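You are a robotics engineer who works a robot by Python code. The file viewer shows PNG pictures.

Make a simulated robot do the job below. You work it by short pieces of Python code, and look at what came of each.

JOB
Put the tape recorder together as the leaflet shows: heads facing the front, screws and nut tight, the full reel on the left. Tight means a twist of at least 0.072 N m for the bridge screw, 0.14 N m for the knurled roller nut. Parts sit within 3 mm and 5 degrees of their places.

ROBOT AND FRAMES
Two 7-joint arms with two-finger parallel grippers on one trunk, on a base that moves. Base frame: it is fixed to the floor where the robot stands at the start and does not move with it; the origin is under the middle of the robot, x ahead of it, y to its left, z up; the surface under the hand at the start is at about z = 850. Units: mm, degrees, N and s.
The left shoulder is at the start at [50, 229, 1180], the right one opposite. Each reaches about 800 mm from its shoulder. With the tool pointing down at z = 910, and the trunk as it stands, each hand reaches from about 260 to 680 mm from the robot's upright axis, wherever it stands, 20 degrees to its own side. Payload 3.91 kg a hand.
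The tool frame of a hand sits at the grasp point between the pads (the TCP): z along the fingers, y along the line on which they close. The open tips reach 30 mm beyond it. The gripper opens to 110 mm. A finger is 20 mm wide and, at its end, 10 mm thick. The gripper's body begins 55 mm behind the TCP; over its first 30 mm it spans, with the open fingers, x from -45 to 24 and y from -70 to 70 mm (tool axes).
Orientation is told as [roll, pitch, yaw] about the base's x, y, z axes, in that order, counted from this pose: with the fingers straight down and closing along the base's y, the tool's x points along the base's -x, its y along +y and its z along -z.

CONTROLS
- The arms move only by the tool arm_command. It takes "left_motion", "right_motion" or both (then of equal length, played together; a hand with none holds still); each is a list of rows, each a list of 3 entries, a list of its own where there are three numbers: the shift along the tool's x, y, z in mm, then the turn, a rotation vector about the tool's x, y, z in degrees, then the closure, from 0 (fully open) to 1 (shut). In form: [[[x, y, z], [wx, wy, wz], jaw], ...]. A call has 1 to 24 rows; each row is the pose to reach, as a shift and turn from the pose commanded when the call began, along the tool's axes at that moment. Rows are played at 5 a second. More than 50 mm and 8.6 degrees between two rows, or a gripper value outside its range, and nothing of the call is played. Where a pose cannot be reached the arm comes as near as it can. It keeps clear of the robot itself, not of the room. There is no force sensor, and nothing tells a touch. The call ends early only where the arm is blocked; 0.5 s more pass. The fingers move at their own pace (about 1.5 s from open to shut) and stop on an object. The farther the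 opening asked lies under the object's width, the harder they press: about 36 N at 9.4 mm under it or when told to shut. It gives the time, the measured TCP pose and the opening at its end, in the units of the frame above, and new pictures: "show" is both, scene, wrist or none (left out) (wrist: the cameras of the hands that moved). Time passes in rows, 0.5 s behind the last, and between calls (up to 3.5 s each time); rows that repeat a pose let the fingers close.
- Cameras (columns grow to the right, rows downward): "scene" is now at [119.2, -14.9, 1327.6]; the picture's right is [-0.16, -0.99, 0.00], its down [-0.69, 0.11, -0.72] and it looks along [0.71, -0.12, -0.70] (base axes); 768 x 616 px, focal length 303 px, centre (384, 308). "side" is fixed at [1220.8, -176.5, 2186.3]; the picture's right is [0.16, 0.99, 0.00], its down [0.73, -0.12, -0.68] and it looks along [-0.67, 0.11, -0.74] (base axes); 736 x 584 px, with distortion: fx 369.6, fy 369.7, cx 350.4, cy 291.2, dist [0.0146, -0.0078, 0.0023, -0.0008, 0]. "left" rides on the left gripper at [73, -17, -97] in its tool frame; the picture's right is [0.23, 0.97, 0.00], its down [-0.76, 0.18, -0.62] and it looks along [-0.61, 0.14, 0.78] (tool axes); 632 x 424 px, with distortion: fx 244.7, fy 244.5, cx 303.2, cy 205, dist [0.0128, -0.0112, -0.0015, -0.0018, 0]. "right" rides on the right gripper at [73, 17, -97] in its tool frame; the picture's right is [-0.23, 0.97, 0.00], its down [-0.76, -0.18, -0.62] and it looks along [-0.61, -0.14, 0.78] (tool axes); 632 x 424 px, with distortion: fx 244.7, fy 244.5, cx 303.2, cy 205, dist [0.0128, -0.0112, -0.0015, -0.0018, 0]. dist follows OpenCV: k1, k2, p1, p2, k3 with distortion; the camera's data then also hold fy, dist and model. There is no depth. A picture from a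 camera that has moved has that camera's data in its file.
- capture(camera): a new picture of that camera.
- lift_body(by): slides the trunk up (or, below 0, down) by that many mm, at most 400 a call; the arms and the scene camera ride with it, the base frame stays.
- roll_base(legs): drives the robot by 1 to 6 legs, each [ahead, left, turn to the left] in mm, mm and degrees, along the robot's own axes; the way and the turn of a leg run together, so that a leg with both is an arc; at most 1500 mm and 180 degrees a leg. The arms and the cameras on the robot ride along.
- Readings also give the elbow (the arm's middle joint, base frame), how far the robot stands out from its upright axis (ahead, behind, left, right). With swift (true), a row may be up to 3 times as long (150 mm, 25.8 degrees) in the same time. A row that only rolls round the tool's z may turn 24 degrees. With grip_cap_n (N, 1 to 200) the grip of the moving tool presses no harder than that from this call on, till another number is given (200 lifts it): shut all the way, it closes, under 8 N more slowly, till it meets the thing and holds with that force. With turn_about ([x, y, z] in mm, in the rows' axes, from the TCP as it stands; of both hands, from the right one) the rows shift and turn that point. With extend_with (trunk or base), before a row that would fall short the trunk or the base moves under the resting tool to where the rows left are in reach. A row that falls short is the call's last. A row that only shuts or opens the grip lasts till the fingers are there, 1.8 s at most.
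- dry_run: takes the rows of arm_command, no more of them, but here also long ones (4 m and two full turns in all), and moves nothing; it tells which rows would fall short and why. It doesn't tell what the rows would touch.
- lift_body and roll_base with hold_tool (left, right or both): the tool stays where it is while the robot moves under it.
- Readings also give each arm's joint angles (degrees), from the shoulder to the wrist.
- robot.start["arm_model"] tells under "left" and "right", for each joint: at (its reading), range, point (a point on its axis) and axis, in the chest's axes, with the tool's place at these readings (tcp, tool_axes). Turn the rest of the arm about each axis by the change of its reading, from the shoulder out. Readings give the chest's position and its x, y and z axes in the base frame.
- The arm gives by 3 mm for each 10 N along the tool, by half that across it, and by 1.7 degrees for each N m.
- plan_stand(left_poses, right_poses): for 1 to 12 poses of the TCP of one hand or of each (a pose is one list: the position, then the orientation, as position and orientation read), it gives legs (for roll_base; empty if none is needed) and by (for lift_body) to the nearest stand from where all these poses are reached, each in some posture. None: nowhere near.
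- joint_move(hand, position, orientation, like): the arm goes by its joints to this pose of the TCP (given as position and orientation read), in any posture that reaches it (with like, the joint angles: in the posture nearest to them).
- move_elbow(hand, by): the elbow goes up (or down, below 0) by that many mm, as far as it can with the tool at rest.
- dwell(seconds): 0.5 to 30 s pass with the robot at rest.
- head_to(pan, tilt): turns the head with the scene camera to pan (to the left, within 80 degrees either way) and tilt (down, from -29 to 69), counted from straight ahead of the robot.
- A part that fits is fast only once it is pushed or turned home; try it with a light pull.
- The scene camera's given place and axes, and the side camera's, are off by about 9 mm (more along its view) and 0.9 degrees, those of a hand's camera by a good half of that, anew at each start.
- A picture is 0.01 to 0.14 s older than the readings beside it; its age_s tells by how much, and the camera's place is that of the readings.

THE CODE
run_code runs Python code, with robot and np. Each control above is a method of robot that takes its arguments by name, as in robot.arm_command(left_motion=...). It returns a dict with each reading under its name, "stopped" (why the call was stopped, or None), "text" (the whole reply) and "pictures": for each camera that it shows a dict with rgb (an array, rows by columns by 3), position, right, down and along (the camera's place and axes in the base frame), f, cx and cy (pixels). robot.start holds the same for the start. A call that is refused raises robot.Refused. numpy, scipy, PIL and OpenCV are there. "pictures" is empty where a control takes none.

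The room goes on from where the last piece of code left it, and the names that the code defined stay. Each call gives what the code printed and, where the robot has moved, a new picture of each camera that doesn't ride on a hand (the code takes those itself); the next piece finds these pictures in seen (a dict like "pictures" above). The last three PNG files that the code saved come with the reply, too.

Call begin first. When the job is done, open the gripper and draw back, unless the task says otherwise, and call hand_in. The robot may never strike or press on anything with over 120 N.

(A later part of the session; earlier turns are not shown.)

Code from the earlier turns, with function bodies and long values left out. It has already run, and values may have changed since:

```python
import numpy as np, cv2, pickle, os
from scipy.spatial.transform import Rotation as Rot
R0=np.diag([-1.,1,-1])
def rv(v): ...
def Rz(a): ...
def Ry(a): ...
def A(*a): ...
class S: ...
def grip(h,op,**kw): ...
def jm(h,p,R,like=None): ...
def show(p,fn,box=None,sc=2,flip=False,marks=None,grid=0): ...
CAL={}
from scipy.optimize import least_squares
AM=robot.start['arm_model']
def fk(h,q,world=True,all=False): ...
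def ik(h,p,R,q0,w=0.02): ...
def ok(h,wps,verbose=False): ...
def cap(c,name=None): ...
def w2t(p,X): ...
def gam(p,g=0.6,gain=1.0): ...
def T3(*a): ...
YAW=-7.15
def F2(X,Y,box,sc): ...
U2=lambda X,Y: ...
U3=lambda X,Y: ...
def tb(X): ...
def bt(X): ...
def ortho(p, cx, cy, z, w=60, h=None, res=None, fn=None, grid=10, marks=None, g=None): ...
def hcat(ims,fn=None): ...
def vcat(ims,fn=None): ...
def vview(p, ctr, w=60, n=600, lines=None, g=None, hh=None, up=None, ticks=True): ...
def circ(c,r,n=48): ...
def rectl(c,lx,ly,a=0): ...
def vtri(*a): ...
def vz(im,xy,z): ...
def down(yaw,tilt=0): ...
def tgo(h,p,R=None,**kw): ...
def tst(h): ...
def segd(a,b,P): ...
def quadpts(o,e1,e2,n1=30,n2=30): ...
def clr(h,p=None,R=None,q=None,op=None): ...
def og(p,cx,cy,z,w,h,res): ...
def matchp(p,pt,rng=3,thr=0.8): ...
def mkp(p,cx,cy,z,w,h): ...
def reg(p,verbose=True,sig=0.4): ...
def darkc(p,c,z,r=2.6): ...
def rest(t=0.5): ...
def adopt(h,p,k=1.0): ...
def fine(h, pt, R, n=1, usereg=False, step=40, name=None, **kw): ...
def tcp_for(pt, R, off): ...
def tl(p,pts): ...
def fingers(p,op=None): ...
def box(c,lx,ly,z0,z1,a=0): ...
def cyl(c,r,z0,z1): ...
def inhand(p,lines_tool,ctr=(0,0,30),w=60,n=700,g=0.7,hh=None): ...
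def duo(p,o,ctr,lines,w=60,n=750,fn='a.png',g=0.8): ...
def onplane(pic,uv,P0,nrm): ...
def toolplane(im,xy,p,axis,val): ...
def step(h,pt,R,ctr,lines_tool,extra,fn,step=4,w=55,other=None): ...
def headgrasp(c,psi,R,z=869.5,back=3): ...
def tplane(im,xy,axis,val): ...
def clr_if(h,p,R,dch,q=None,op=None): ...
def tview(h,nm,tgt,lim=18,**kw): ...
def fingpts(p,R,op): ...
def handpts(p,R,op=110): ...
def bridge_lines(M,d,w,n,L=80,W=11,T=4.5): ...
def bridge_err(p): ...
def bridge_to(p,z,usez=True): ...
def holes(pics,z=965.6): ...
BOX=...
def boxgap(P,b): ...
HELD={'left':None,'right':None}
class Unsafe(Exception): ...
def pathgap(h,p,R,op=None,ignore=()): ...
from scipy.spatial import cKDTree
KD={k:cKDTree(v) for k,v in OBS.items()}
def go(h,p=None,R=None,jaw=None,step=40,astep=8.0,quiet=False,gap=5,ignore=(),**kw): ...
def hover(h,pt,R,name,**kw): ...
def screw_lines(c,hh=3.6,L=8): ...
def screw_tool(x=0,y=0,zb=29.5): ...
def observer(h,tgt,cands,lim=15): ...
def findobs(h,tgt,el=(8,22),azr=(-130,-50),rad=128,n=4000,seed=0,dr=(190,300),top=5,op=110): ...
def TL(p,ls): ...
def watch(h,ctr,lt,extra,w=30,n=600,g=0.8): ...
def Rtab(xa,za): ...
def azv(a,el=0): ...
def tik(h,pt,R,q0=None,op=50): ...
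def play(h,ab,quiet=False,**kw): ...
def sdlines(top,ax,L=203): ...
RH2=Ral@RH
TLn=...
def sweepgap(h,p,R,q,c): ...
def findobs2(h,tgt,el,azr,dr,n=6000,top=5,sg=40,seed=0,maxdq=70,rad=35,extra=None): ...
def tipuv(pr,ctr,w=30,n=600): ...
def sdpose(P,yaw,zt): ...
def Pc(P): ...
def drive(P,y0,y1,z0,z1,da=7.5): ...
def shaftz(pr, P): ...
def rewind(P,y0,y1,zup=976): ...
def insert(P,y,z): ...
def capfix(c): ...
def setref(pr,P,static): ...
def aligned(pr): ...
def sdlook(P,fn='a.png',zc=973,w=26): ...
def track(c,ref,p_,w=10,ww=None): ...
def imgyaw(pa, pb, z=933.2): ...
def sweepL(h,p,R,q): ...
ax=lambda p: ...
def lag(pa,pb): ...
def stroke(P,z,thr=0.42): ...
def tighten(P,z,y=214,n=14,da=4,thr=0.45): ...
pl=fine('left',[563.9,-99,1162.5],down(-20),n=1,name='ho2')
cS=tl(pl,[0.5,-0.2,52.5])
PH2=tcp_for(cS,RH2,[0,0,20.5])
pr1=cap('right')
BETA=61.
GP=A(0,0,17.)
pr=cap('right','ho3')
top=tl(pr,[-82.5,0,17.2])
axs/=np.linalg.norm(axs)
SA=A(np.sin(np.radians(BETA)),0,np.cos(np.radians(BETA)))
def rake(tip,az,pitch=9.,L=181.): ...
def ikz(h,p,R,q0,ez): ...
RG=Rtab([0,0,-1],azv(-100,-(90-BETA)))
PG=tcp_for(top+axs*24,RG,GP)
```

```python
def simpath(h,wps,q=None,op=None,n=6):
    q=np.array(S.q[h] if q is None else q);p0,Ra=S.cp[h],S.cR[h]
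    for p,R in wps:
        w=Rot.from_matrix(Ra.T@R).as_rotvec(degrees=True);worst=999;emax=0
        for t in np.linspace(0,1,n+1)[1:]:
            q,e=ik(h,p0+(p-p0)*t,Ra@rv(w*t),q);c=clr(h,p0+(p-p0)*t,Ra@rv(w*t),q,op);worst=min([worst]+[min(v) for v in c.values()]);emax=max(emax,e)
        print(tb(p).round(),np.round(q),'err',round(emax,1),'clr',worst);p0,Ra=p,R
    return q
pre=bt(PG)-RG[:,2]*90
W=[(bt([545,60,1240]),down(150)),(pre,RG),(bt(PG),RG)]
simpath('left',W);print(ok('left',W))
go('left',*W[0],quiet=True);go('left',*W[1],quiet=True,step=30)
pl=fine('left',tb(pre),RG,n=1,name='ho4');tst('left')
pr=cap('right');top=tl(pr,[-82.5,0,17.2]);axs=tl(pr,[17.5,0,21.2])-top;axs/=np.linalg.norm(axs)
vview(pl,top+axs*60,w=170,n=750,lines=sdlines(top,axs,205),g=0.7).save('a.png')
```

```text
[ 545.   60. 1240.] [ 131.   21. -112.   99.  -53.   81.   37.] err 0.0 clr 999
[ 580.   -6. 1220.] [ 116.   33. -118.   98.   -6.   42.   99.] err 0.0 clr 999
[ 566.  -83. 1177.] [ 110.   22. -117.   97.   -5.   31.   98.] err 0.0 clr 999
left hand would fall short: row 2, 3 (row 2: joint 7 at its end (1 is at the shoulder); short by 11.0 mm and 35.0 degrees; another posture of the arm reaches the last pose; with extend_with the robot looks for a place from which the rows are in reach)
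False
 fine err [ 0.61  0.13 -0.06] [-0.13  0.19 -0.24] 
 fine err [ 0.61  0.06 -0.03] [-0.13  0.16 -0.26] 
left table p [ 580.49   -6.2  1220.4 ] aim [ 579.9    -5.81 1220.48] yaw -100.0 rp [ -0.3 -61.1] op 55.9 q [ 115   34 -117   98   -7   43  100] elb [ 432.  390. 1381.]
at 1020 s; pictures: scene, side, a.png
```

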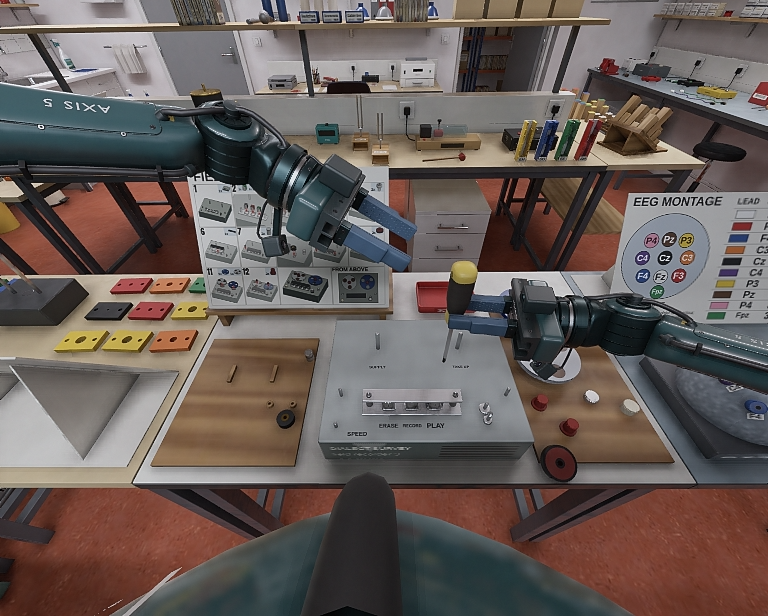

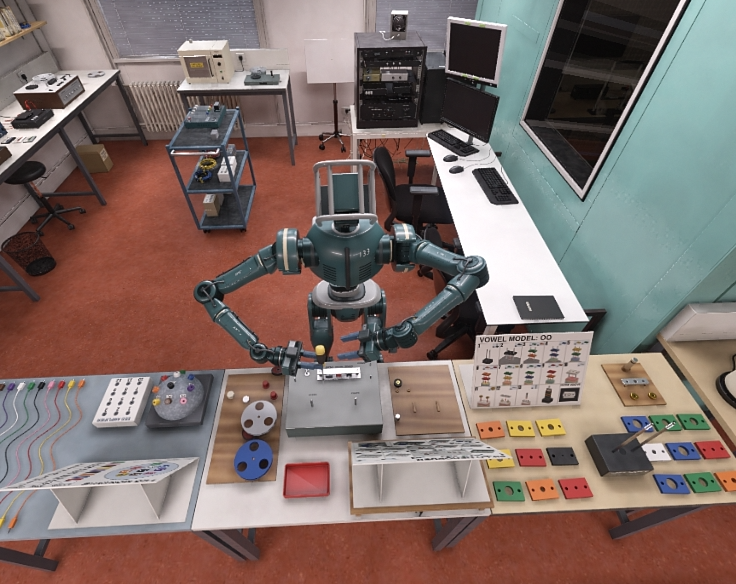

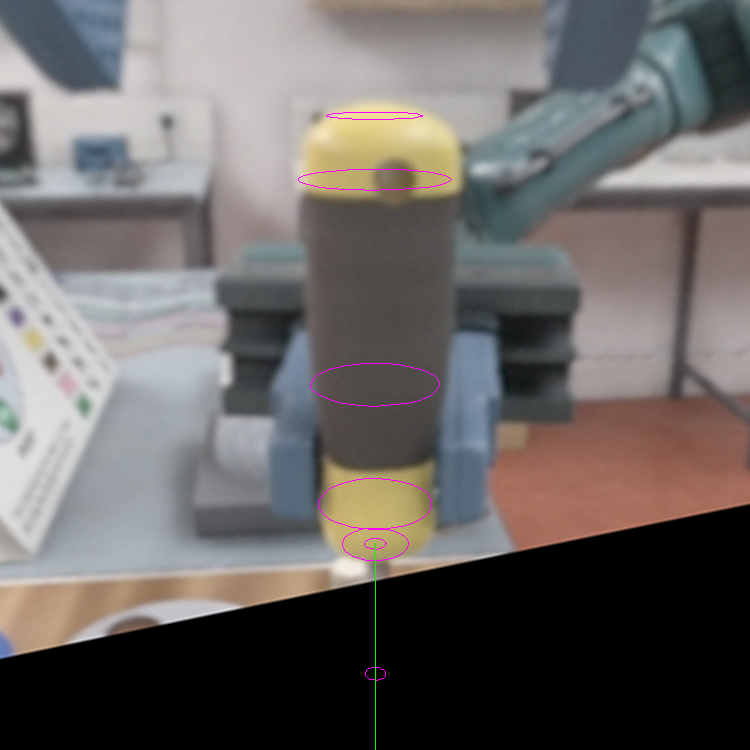

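```python
PG=tcp_for(top+axs*26+A(-1.2,0.2,0),RG,GP)
pl=fine('left',PG,RG,n=1,step=15)
grip('left',0,grip_cap_n=45);rest();pl1=cap('left')
if 28<S.op['left']<35:
    grip('right',56);rest();pl2=cap('left','ho5');pr=cap('right');print(S.op)
    go('right',S.cp['right']-S.cR['right'][:,2]*120,quiet=True,step=30);rest();pr2=cap('right','ho6');pl2=cap('left','ho5')
    Lt=sdlines(GP-SA*26,SA,205)
    hcat([vview(pl2,tl(pl2,GP+SA*25),w=120,n=600,lines=TLn(pl2,Lt),g=0.7),vview(pr2,tl(pl2,GP+SA*80),w=230,n=600,lines=TLn(pl2,Lt),g=0.7)],'a.png')
```

```text
fine err [ 0.53  0.34 -0.1 ] [-0.    0.11  0.25] 
 fine err [0.76 0.57 0.01] [-0.01  0.11  0.28] 
left p [ 551.2 -151.2 1175.3] o [   0.3  -61.  -107.7] op 33.1 q [ 109   22 -116   97   -7   31  100] cmd-p [-0.95 -1.59 -0.47]
right p [ 539.8 -187.3 1111.9] o [  1.4 -87.4  71.2] op 56.6 q [ 53  67 -76 112  -6  35  71] cmd-p [ 0.81 -0.74 -0.89]
{'left': 32.8, 'right': 56.6}
at 1028 s; pictures: scene, side, a.png
```

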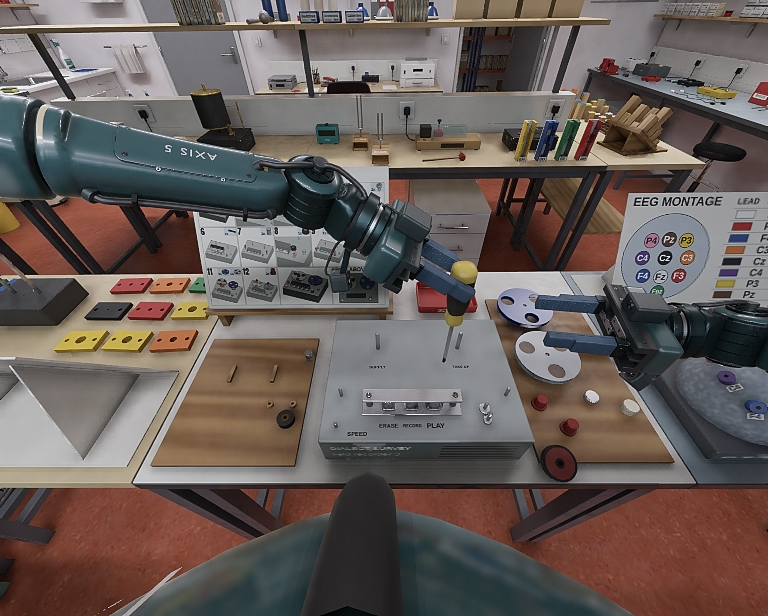

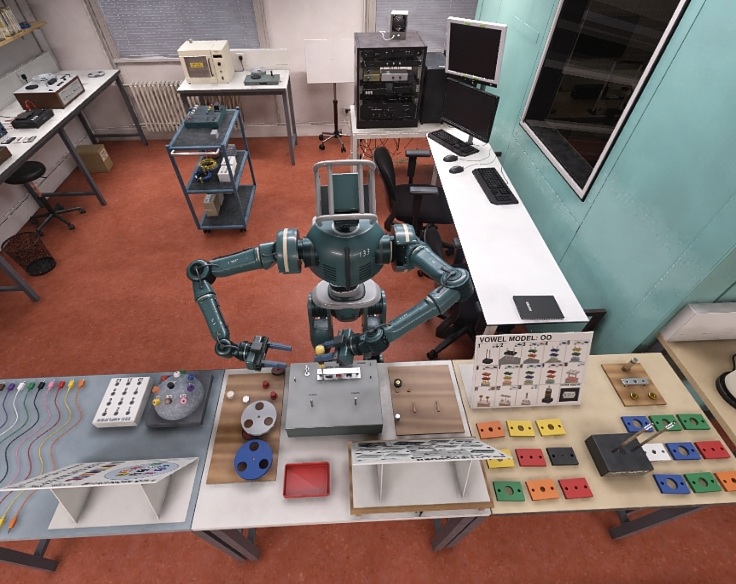

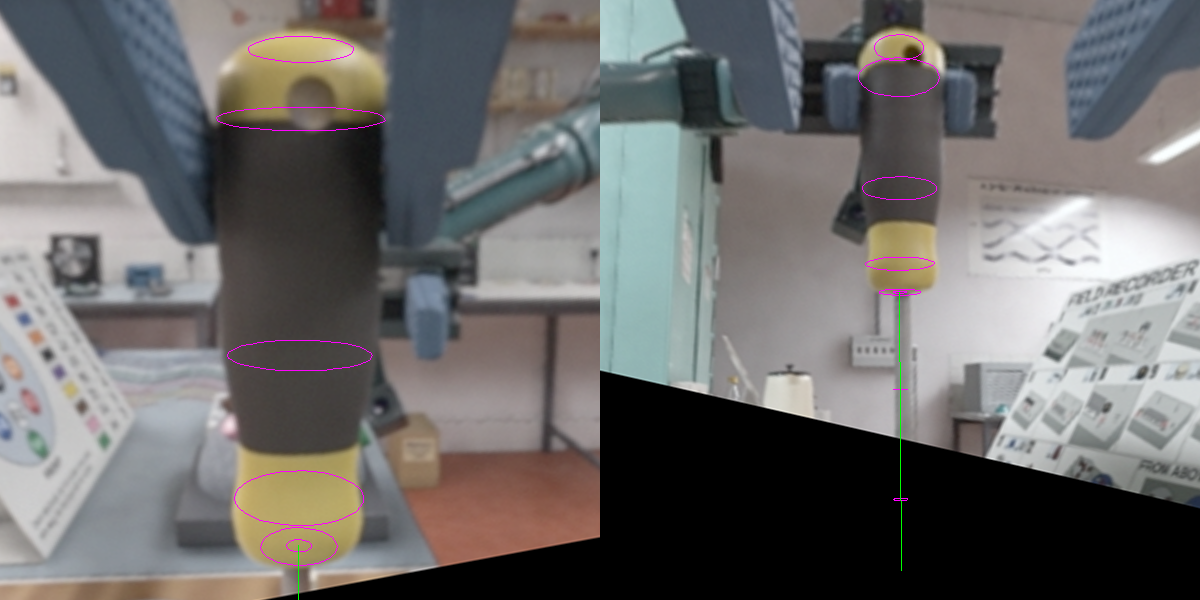

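```python
SL=179.
def rake(tip,az,pitch=9.,L=SL):
    R=Rz(YAW+az)@Ry(-(90-BETA-pitch))@Rz(180)@R0
    return tcp_for(tip,R,GP+SA*L),R
SU=np.cross(SA,[0,1,0])
HELD['left']=np.array([GP+SA*s for s in np.linspace(77,SL,12)]+[GP+SA*s+r*(a*SU+b*A(0,1,0)) for s,r in((-22,13),(-10,16),(20,16),(45,14),(70,13.5)) for a,b in((1,0.7),(1,-0.7),(-1,0.7),(-1,-0.7),(0.7,1),(-0.7,1),(0.7,-1),(-0.7,-1))])
R1=rake([0,0,0],-40)[1]
W=[(bt([560,60,1200]),rv(Rot.from_matrix(R1@RG.T).as_rotvec(degrees=True)*0.4)@RG),(bt([570,290,1130]),R1)]
simpath('left',W,op=33)
for w in W: go('left',*w,quiet=True,step=30)
tst('left');print(clr('left'))
# right observer candidates
def obspose(cam,az,el):
    # camera at table point cam, tool z pitched el below horizontal, camera underneath
    R=Rz(YAW+az)@Ry(-(90-el))@R0;return bt(cam)-R@CAL['right'][0],R
for cam,az,el in(([500,190,925],20,39),([540,200,920],25,39),([480,175,930],20,36),([520,260,922],10,39)):
    p_,R_=obspose(cam,az,el);H=tb(handpts(p_,R_,0))
    for q0 in([80,30,-100,100,-150,60,-90],):
        q,e=ik('right',p_,R_,q0);J_=tb(fk('right',q,all=True)[2])
        print(cam,tb(p_),np.round(q),round(e,1),'elb',J_[3].round(),'wr',J_[5].round(),{k:round(boxgap(H,b)) for k,b in BOX.items() if boxgap(H,b)<40})
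```

```text
[ 560.   60. 1200.] [ 121.   34. -118.   98.  -30.   62.   69.] err 0.0 clr 999
[ 570.  290. 1130.] [ 129.   70. -128.  118.  -81.   63.    3.] err 0.0 clr 999
left table p [ 570.09  290.42 1130.8 ] aim [ 570.  290. 1130.] yaw 140.0 rp [-0.5 20. ] op 32.8 q [ 125   71 -124  118  -82   64    3] elb [ 290.  518. 1336.]
{}
[500, 190, 925] [617.53 214.98 917.54] [  64.  -17. -109.   63. -164.   61.  -87.] 0.0 elb [ 450. -115. 1145.] wr [ 479.  164. 1037.] {'table': 40, 'boardL': 33, 'deck': 19, 'pinGL': 34, 'speed': 38, 'guide1': 39, 'roller': 27}
[540, 200, 920] [654.91 235.13 912.54] [  64.  -22. -109.   49. -160.   48.  -95.] 0.0 elb [ 441.  -93. 1147.] wr [ 521.  173. 1032.] {'table': 35, 'boardL': 28, 'deck': 29, 'roller': 23}
[480, 175, 930] [597.74 200.06 928.77] [  70.  -15. -115.   73. -164.   66.  -77.] 0.0 elb [ 464. -125. 1166.] wr [ 453.  147. 1041.] {'deck': 5, 'pinGL': 18, 'speed': 24}
[520, 260, 922] [640.08 264.19 914.54] [  61.  -23. -103.   52. -164.   61.  -88.] 39.7 elb [ 432.  -85. 1139.] wr [ 492.  194. 1046.] {'table': 37, 'boardL': 30, 'roller': 24}
at 1032 s; pictures: scene, side
```

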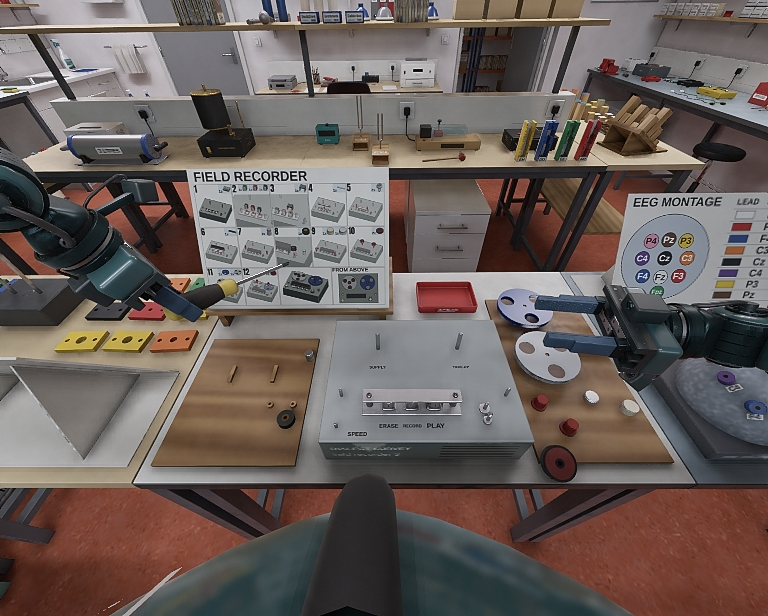

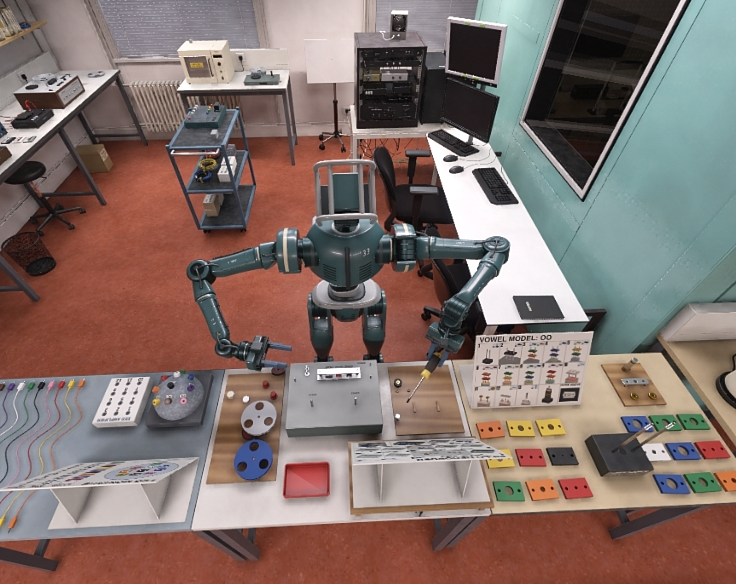

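```python
BOX['rests']=(605,660,235,345,872)
rg=np.array(AM['right']['range']);res=[]
for cam in([500,190,922],[520,195,920],[540,200,918]):
  for az in(30,40,50):
    for el in(36,40):
      p_,R_=obspose(cam,az,el);H=tb(handpts(p_,R_,0))
      for q0 in([70,-10,-100,70,-140,50,-90],[70,-10,-100,70,30,-50,90]):
        q,e=ik('right',p_,R_,q0);J_=tb(fk('right',q,all=True)[2]);m=min((q-rg[:,0]).min(),(rg[:,1]-q).min())
        if e<0.5 and m>7: print(cam,az,el,tb(p_).round(),np.round(q),round(m),J_[3].round(),min(round(boxgap(H,b)) for k,b in BOX.items()))
```

```text
at 1032 s; pictures: none, as the robot has not moved
```

```python
for cam in([470,175,925],[500,190,922]):
  for az in(25,35,45):
    for el in(39,):
      p_,R_=obspose(cam,az,el);H=tb(handpts(p_,R_,0))
      for ez in(1100,1140,1180):
        q,e=ikz('right',p_,R_,[70,-10,-100,70,-140,50,-90],ez);J_=tb(fk('right',q,all=True)[2]);m=min((q-rg[:,0]).min(),(rg[:,1]-q).min())
        print(cam,az,el,tb(p_).round(),np.round(q),round(e,1),round(m),J_[3].round(),min(round(boxgap(H,b)) for k,b in BOX.items()))
```

```text
[470, 175, 925] 25 39 [585. 210. 918.] [  67.  -14. -113.   73. -164.   62.  -84.] 0.2 0 [ 460. -129. 1153.] 4
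[470, 175, 925] 25 39 [585. 210. 918.] [  67.  -14. -113.   73. -164.   62.  -84.] 0.0 0 [ 460. -129. 1153.] 4
[470, 175, 925] 25 39 [585. 210. 918.] [  73.  -17. -120.   73. -159.   60.  -77.] 0.0 5 [ 466. -116. 1180.] 4
[470, 175, 925] 35 39 [577. 230. 918.] [  67.  -14. -113.   73. -164.   53.  -90.] 0.3 0 [ 462. -131. 1156.] 5
[470, 175, 925] 35 39 [577. 230. 918.] [  68.  -14. -113.   73. -164.   53.  -90.] 0.1 0 [ 462. -131. 1156.] 5
[470, 175, 925] 35 39 [577. 230. 918.] [  73.  -17. -120.   73. -161.   52.  -83.] 0.0 3 [ 467. -119. 1180.] 5
[470, 175, 925] 45 39 [566. 247. 918.] [  65.  -13. -110.   72. -164.   46. -101.] 0.5 0 [ 459. -137. 1146.] 7
[470, 175, 925] 45 39 [566. 247. 918.] [  66.  -13. -111.   72. -164.   46. -100.] 0.1 0 [ 460. -137. 1147.] 7
[470, 175, 925] 45 39 [566. 247. 918.] [  73.  -16. -119.   72. -161.   43.  -89.] 0.0 3 [ 468. -122. 1180.] 7
[500, 190, 922] 25 39 [615. 225. 915.] [  64.  -17. -109.   62. -164.   56.  -90.] 0.1 0 [ 450. -116. 1143.] 16
[500, 190, 922] 25 39 [615. 225. 915.] [  64.  -17. -109.   62. -164.   56.  -90.] 0.0 0 [ 450. -116. 1143.] 16
[500, 190, 922] 25 39 [615. 225. 915.] [  72.  -21. -121.   62. -156.   53.  -80.] 0.0 2 [ 458.  -99. 1180.] 16
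[500, 190, 922] 35 39 [607. 245. 915.] [  63.  -16. -107.   62. -164.   48.  -99.] 0.2 0 [ 449. -119. 1139.] 16
[500, 190, 922] 35 39 [607. 245. 915.] [  63.  -16. -107.   62. -164.   48.  -99.] 0.0 0 [ 450. -119. 1140.] 16
[500, 190, 922] 35 39 [607. 245. 915.] [  72.  -20. -121.   62. -157.   45.  -86.] 0.0 3 [ 460. -102. 1180.] 16
[500, 190, 922] 45 39 [596. 262. 915.] [  58.  -15.  -99.   62. -164.   42. -116.] 0.1 0 [ 439. -126. 1116.] 16
[500, 190, 922] 45 39 [596. 262. 915.] [  63.  -16. -107.   62. -161.   40. -108.] 0.0 3 [ 450. -120. 1140.] 16
[500, 190, 922] 45 39 [596. 262. 915.] [  72.  -20. -120.   62. -156.   36.  -93.] 0.0 3 [ 460. -103. 1180.] 16
at 1032 s; pictures: none, as the robot has not moved
```

```python
W=[(bt([600,365,1020]),R1)]
simpath('left',W,op=33);go('left',*W[0],quiet=True,step=25);tst('left');print(clr('left'))
pO,RO=obspose([500,190,922],30,39)
qO,e=ikz('right',pO,RO,[62,-15,-105,62,16,-52,85],1130);print(np.round(qO),e)
pre=pO+bt([-40,-160,150]);qp,e=ik('right',pre,RO,qO);print(tb(pre),np.round(qp),e)
# joint-space preview
q0=np.array(S.q['right'])
for t in np.linspace(0,1,6):
    p_,R_,J_=fk('right',q0+(qp-q0)*t,all=True);H=tb(handpts(p_,R_,0));print(tb(p_).round(),min(round(boxgap(H,b)) for b in BOX.values()),round(KD['leaflet'].query(H)[0].min()))
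```

```text
[ 600.  365. 1020.] [ 111.   72. -130.  103.  -83.   50.  -15.] err 0.0 clr 56
left table p [ 601.2   365.37 1020.9 ] aim [ 600.  365. 1020.] yaw 140.0 rp [-0.3 20. ] op 32.8 q [ 106   72 -124  103  -85   51  -14] elb [ 291.  522. 1297.]
{'vowel': (54, 58)}
[  60.  -16. -104.   62.   13.  -53.   82.] 4.81631047222632e-06
[ 571.41   75.01 1064.54] [ 77.  17. -97. 117.  24. -74.  81.] 0.007731518388875204
[ 537. -237. 1117.] 125 339
[ 601. -156. 1105.] 64 242
[ 635.  -76. 1094.] 47 179
[ 638.   -3. 1081.] 52 164
[ 612.   50. 1069.] 57 178
[ 571.   75. 1065.] 82 209
at 1034 s; pictures: scene, side
```

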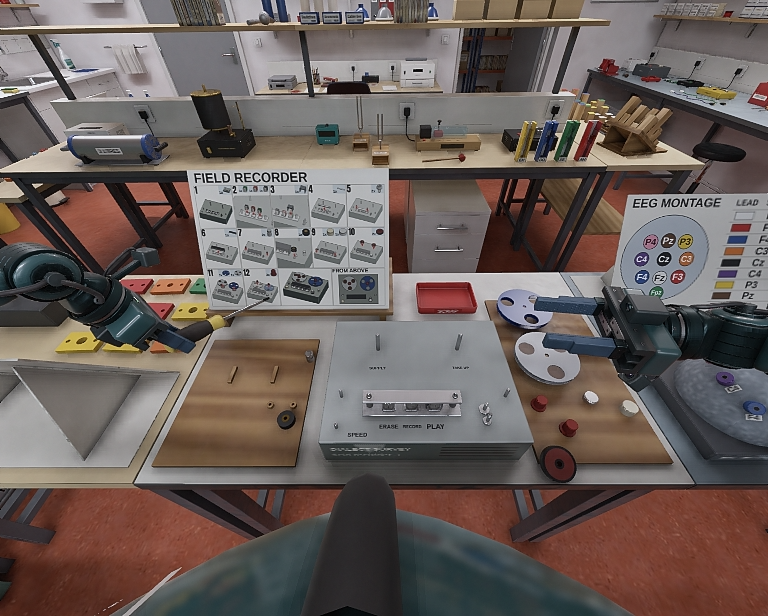

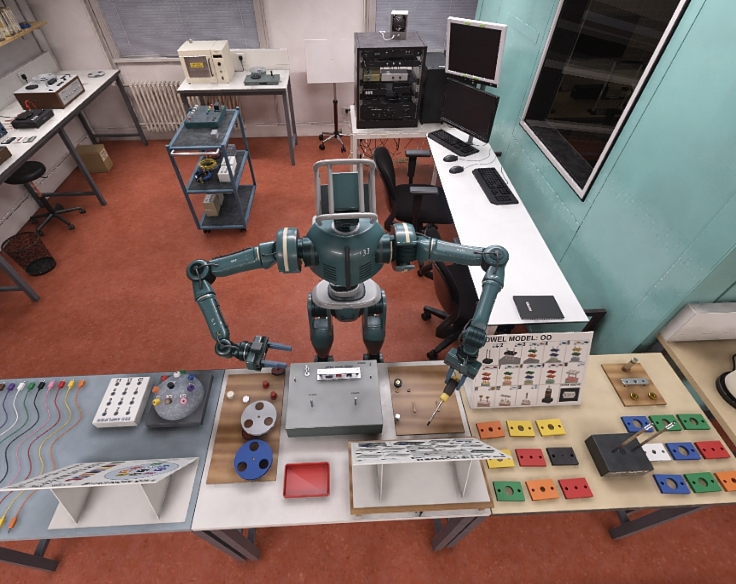

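```python
grip('right',0,quiet=True)
go('right',S.cp['right']+A(0,0,30),quiet=True)
pre=pO+bt([-30,-170,205]);qp,e=ik('right',pre,RO,qO)
jm('right',pre,RO,like=qp)
W=[(pO+bt([-10,0,90]),RO),(pO,RO)];simpath('right',W,op=0)
go('right',*W[0],quiet=True,step=30);tst('right')
```

```text
right p [ 584.4   -7.3 1118.2] o [  0.1 -51.1  22.7] op 0.0 q [ 81  19 -88 120  33 -77  75] cmd-p [ 0.58 -0.56  1.34]
[ 601.  235. 1005.] [ 69. -13. -97.  77.  21. -65.  78.] err 0.0 clr 999
[611. 235. 915.] [  61.  -15. -103.   63.   13.  -54.   81.] err 0.0 clr 999
right table p [ 601.43  234.99 1005.9 ] aim [ 601.41  235.01 1004.54] yaw 29.8 rp [  0.1 -51.1] op 0.0 q [ 69 -13 -97  77  20 -65  78] elb [ 466. -136. 1168.]
at 1041 s; pictures: scene, side
```

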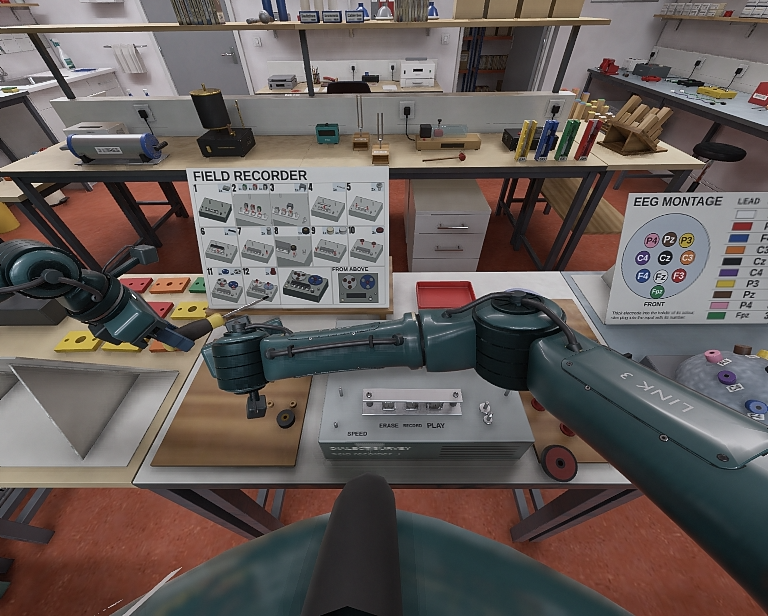

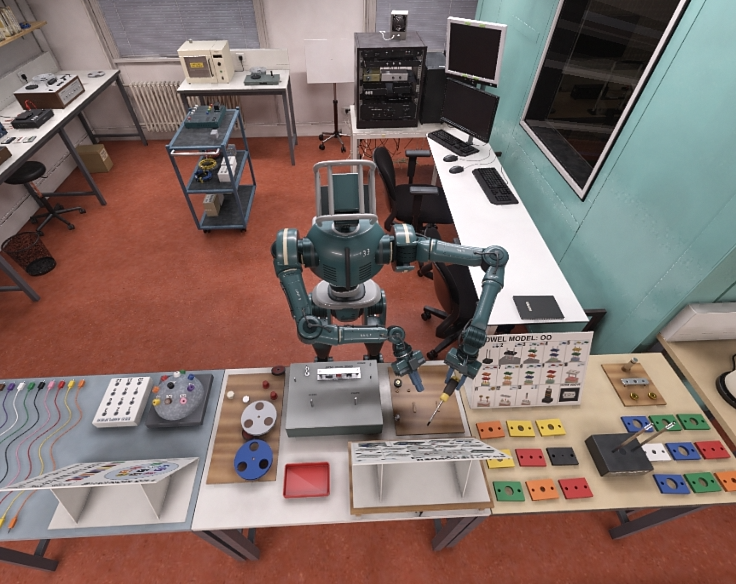

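```python
pr=fine('right',tb(pO),RO,n=1,step=20,name='u4');tst('right')
show(gam(pr,0.65),'a.png',sc=2,flip=True)
vview(pr,[860,280,870],w=300,hh=110,n=1400,g=0.55).save('b.png')
```

```text
fine err [ 0.46  0.4  -1.14] [ 0.15  0.01 -0.01] 
 fine err [ 0.71 -0.66 -0.1 ] [ 0.12 -0.02  0.04] 
right table p [612.27 234.53 914.2 ] aim [611.41 235.01 914.54] yaw 29.8 rp [  0.2 -51.1] op 0.0 q [  60  -15 -103   63   12  -53   81] elb [ 441. -123. 1124.]
at 1044 s; pictures: scene, side, a.png, b.png
```

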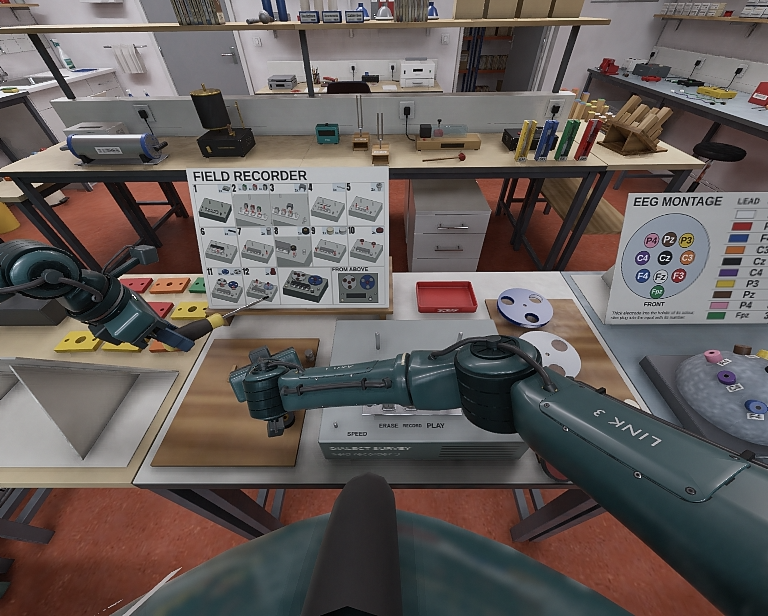

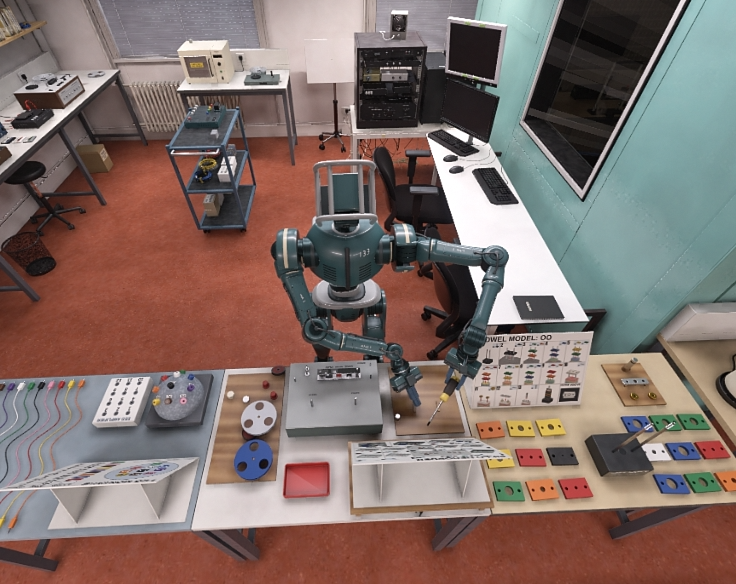

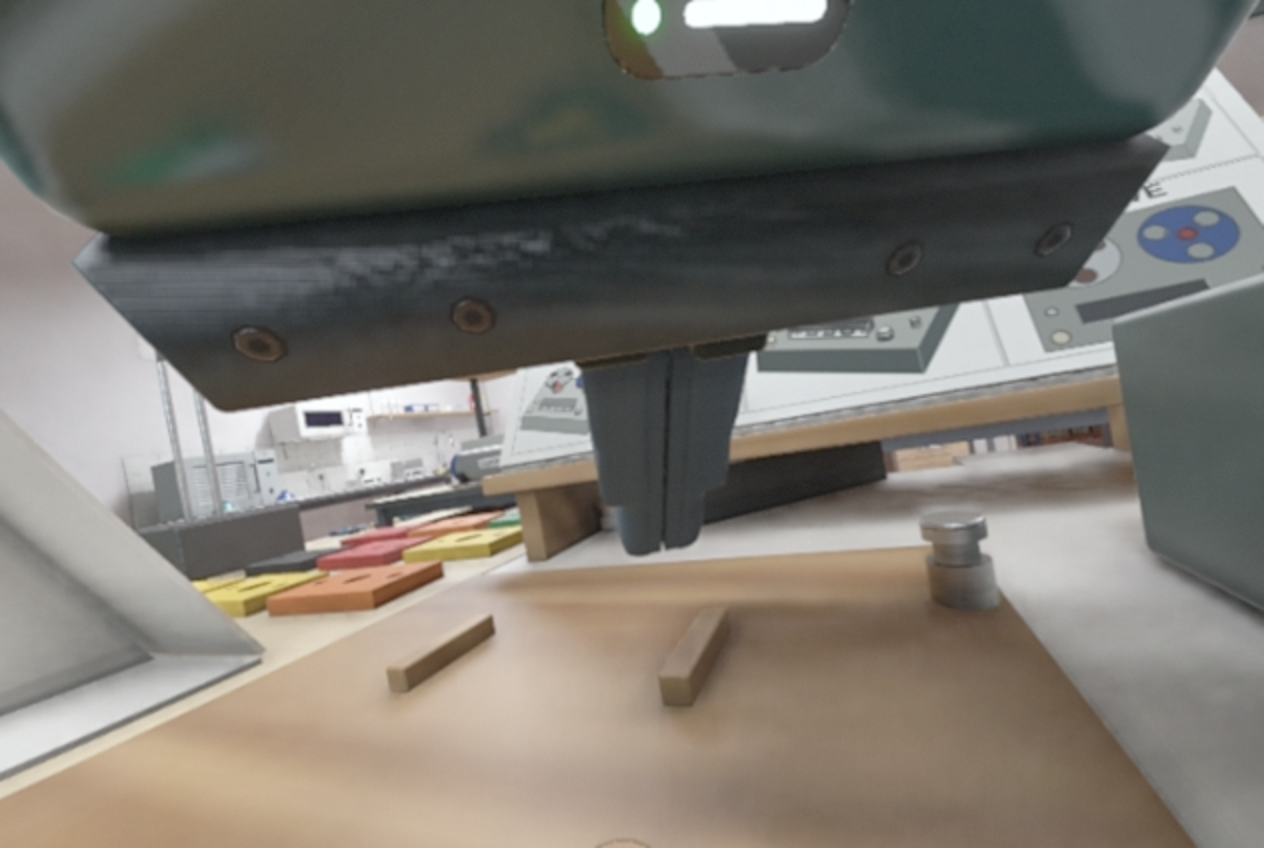

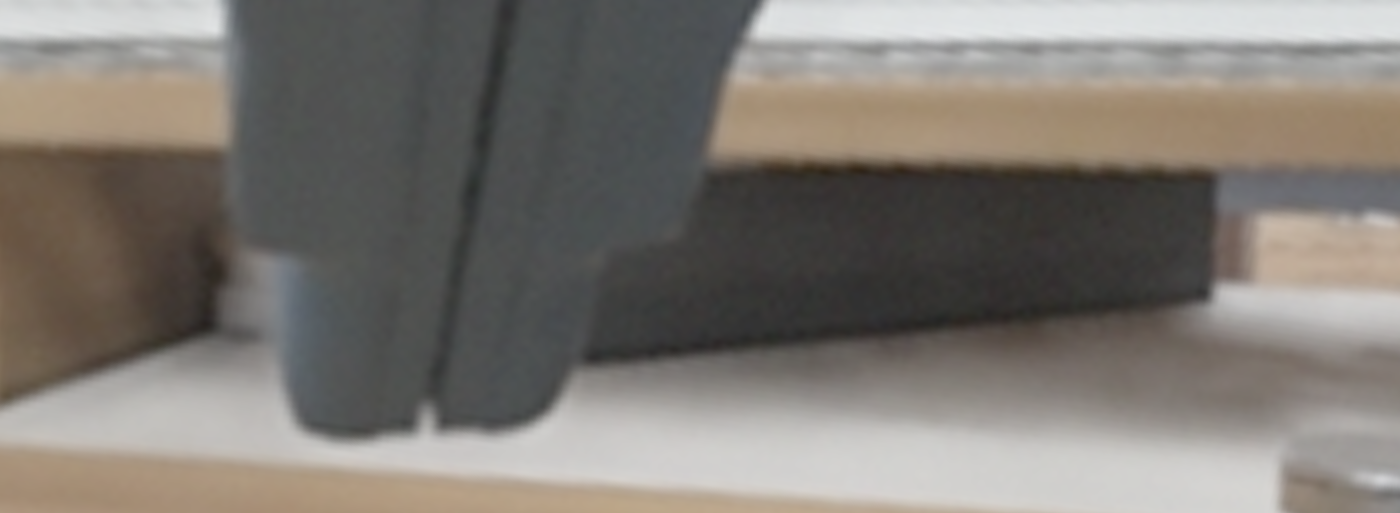

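```python
BOX['rests']=(605,660,235,345,866)
H=tb(handpts(S.cp['right'],S.cR['right'],100));print({k:round(boxgap(H,b)) for k,b in BOX.items() if boxgap(H,b)<40})
grip('right',100,quiet=True);rest();pr=cap('right','u5')
def coverlines(A_,az,z0=851,H_=38,L=173,W=38):
    d=azv(az);n=azv(az+90);c=A(A_[0],A_[1],0)+d*L/2+n*W/2
    return box(c,L,W,z0,z0+H_,az)
CL=coverlines([836,298],-47)+cyl([850,379],8.5,851,875)
vview(pr,[850,320,870],w=200,hh=80,n=1400,g=0.5).save('a.png')
vview(pr,[850,320,870],w=200,hh=80,n=1400,g=0.5,lines=CL).save('b.png')
vcat([vview(S.pics[k],[850,320,870],w=200,hh=70,n=1400,g=0.5,lines=CL) for k in('under2','under3')],'c.png')
```

```text
{'table': 37, 'boardL': 30, 'deck': 19, 'guide1': 15, 'roller': 24, 'rests': 22}
at 1046 s; pictures: scene, side, a.png, b.png, c.png
```

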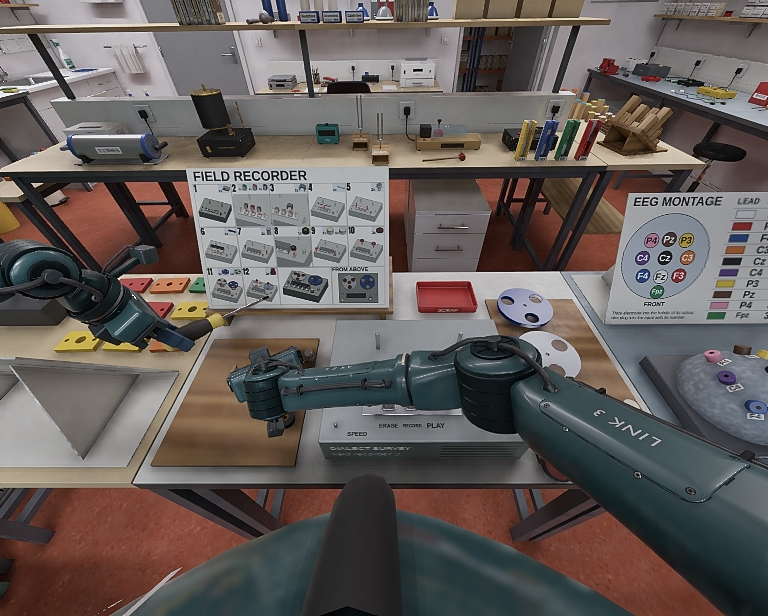

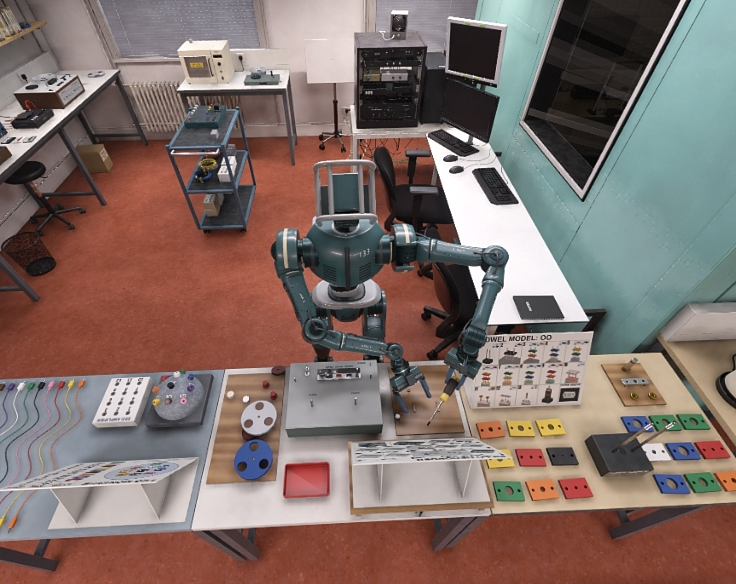

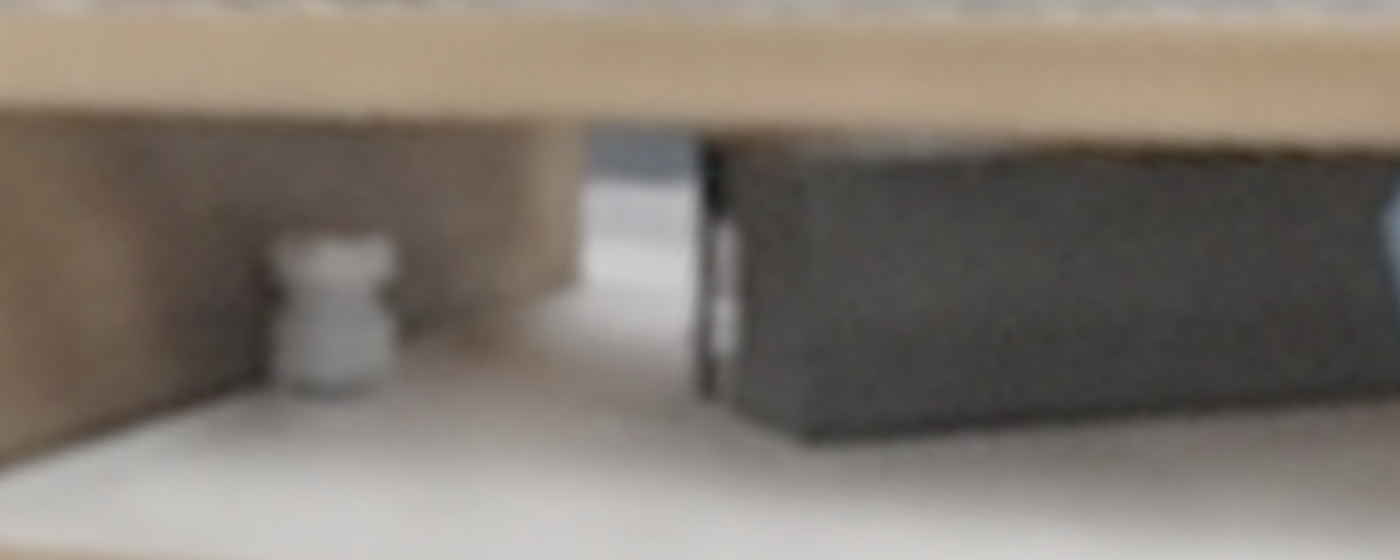

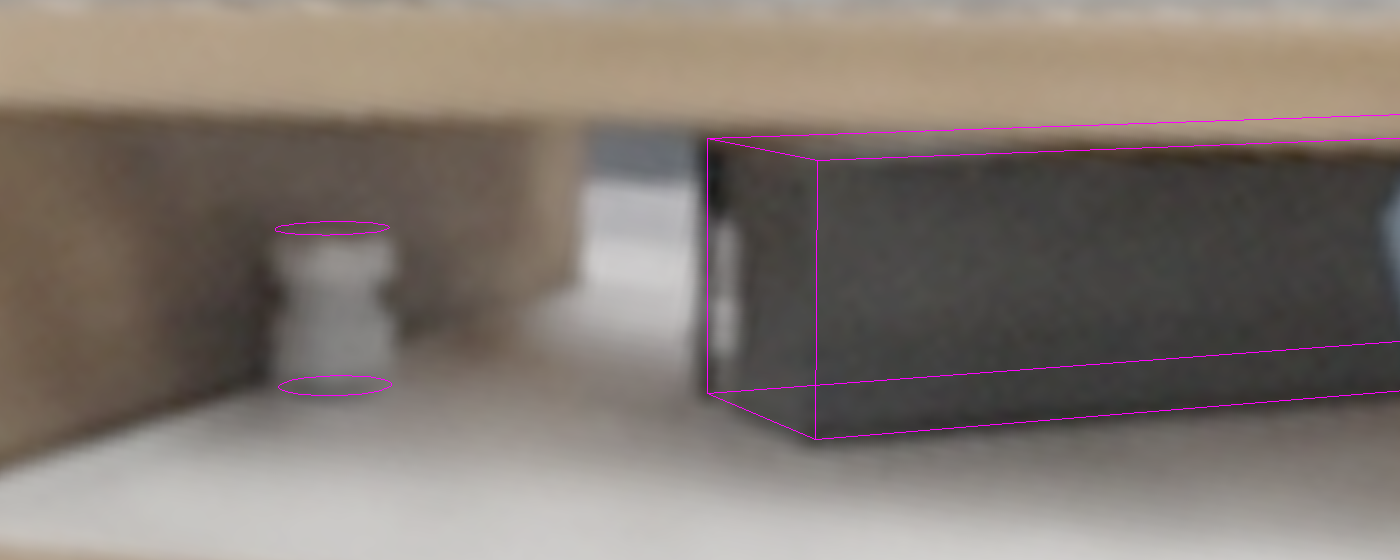

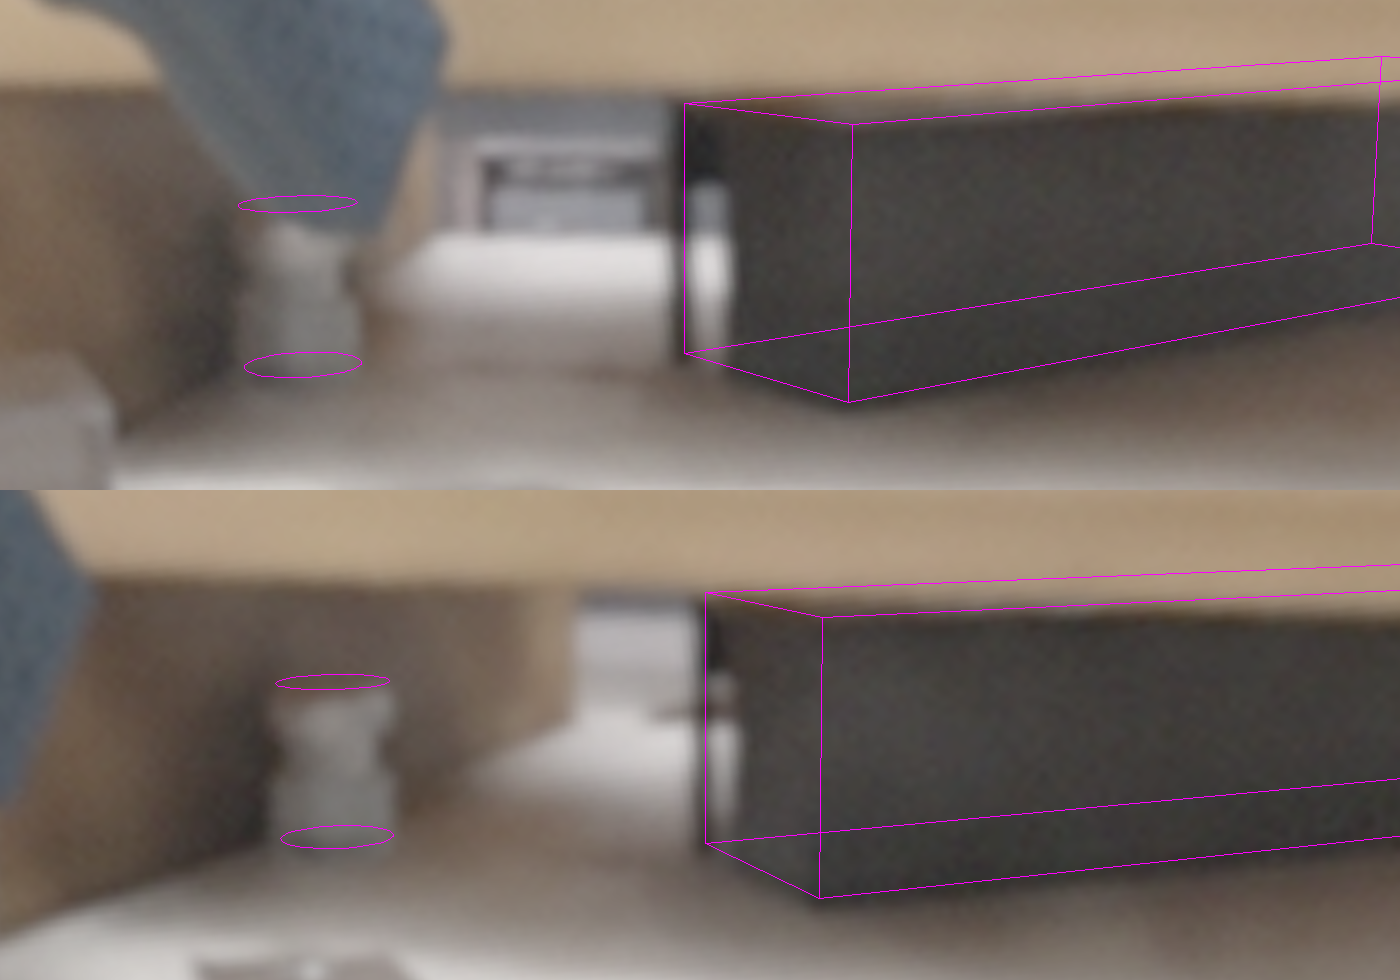

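```python
pO2,RO2=obspose([445,188,928],28,39)
simpath('right',[(pO2,RO2)],op=100);print({k:round(v) for k,v in pathgap('right',pO2,RO2).items() if v<30})
fine('right',tb(pO2),RO2,n=0,step=20);tst('right')
def dense(h,p,R,op):
    P=[handpts(p,R,op)]
    for sy in(-1,1): P.append(p+np.array([[sx,sy*(op/2+t),z] for sx in(-10,10) for t in(0,18) for z in(-50,-25,0,15)])@R.T)
    P.append(p+np.array([[x,y,z] for x in(-45,-20,0,24) for y in np.linspace(-72,72,9) for z in(-55,-80,-110)])@R.T)
    if HELD[h] is not None: P.append(p+HELD[h]@R.T)
    return np.vstack(P)
def hhgap(h,p,R,q=None):
    o='right' if h=='left' else 'left'
    a=dense(h,p,R,S.op[h]);b=dense(o,S.p[o],S.R[o],S.op[o]);d=cKDTree(b).query(a)[0].min()
    Jo=fk(o,S.q[o],all=True)[2];d=min(d,(segd(Jo[3],Jo[5],a)-50).min(),(segd(Jo[5],S.p[o]-S.R[o][:,2]*100,a)-50).min())
    if q is not None:
        Jh=fk(h,q,all=True)[2];seg=np.vstack([np.linspace(Jh[3],Jh[5],10),np.linspace(Jh[5],p-R[:,2]*100,5)])
        d=min(d,cKDTree(b).query(seg)[0].min()-50,(segd(Jo[3],Jo[5],seg)-100).min())
    return round(d)
PITCH=7.5;ZT=857.5
def rk(x,y,az,z=None):
    p_,R_=rake([x,y,ZT if z is None else z],az,PITCH);return bt(p_),R_
def rkg(gx,gy,az,z=None):
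    d=azv(az)*SL*np.cos(np.radians(PITCH));return rk(gx+d[0],gy+d[1],az,z)
def preview(h,W,ez=None):
    q=np.array(S.q[h]);sv=(S.cp[h].copy(),S.cR[h].copy())
    for p_,R_ in W:
        g=pathgap(h,p_,R_);q,e=(ik(h,p_,R_,q) if ez is None else ikz(h,p_,R_,q,ez))
        print(tb(p_).round(),np.round(q),round(e,1),clr(h,p_,R_,q),'hh',hhgap(h,p_,R_,q),{k:round(v) for k,v in g.items() if v<20})
        S.cp[h],S.cR[h]=p_,R_
    S.cp[h],S.cR[h]=sv
WIN=[rkg(650,345,-62,950),rkg(650,345,-62,875),rkg(650,345,-62,861),rkg(650,345,-30,860),rkg(650,345,0,859),rk(888,345,0),rk(890,329,-15)]
preview('left',WIN,ez=1290)
```

```text
[558. 229. 921.] [  58.  -14. -104.   74.    8.  -65.   86.] err 0.0 clr 999
{'deck': 17, 'guide1': 15, 'roller': 25, 'rests': 24}
 fine err [ 1.21 -0.68 -0.96] [0.12 0.04 0.21] 
right table p [558.94 229.05 920.1 ] aim [557.91 229.1  920.54] yaw 28.1 rp [  0.2 -51. ] op 100.0 q [  58  -14 -104   74    8  -65   86] elb [ 438. -132. 1114.]
[647. 351. 989.] [  98.   60. -123.   85.  -65.   50.  -50.] 0.0 {'vowel': (53, 73)} hh 93 {}
[647. 351. 914.] [  98.   50. -142.   78.  -44.   34.  -65.] 0.0 {'vowel': (25, 53), 'leaflet': (114, 75), 'shelf': (113, 77)} hh 67 {'boardL': 18, 'rests': 13}
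[647. 351. 900.] [  98.   47. -147.   76.  -36.   32.  -71.] 0.0 {'vowel': (24, 50), 'leaflet': (107, 68), 'shelf': (105, 69)} hh 59 {'table': 10, 'boardL': 4, 'rests': 0}
[645. 348. 899.] [  98.   51. -143.   87.  -78.   22.   -3.] 0.0 {'vowel': (13, 39), 'shelf': (120, 87)} hh 28 {'table': 9, 'boardL': 3, 'rests': -1}
[644. 345. 898.] [  98.   49. -142.   93. -113.   30.   61.] 0.0 {'vowel': (28, 33)} hh 32 {'table': 8, 'boardL': 2, 'rests': 1}
[704. 345. 897.] [  97.   38. -146.   76.  -88.   24.   43.] 0.0 {'vowel': (62, 60), 'leaflet': (73, 49), 'shelf': (73, 42)} hh 84 {'table': 6, 'boardL': 2, 'rests': 0, 'shelf': 9}
[713. 377. 897.] [  95.   40. -147.   69.  -56.   22.   -5.] 0.0 {'vowel': (45, 70), 'leaflet': (65, 34), 'shelf': (66, 27)} hh 84 {'table': 6, 'boardL': 7, 'shelf': 9}
at 1048 s; pictures: scene, side
```

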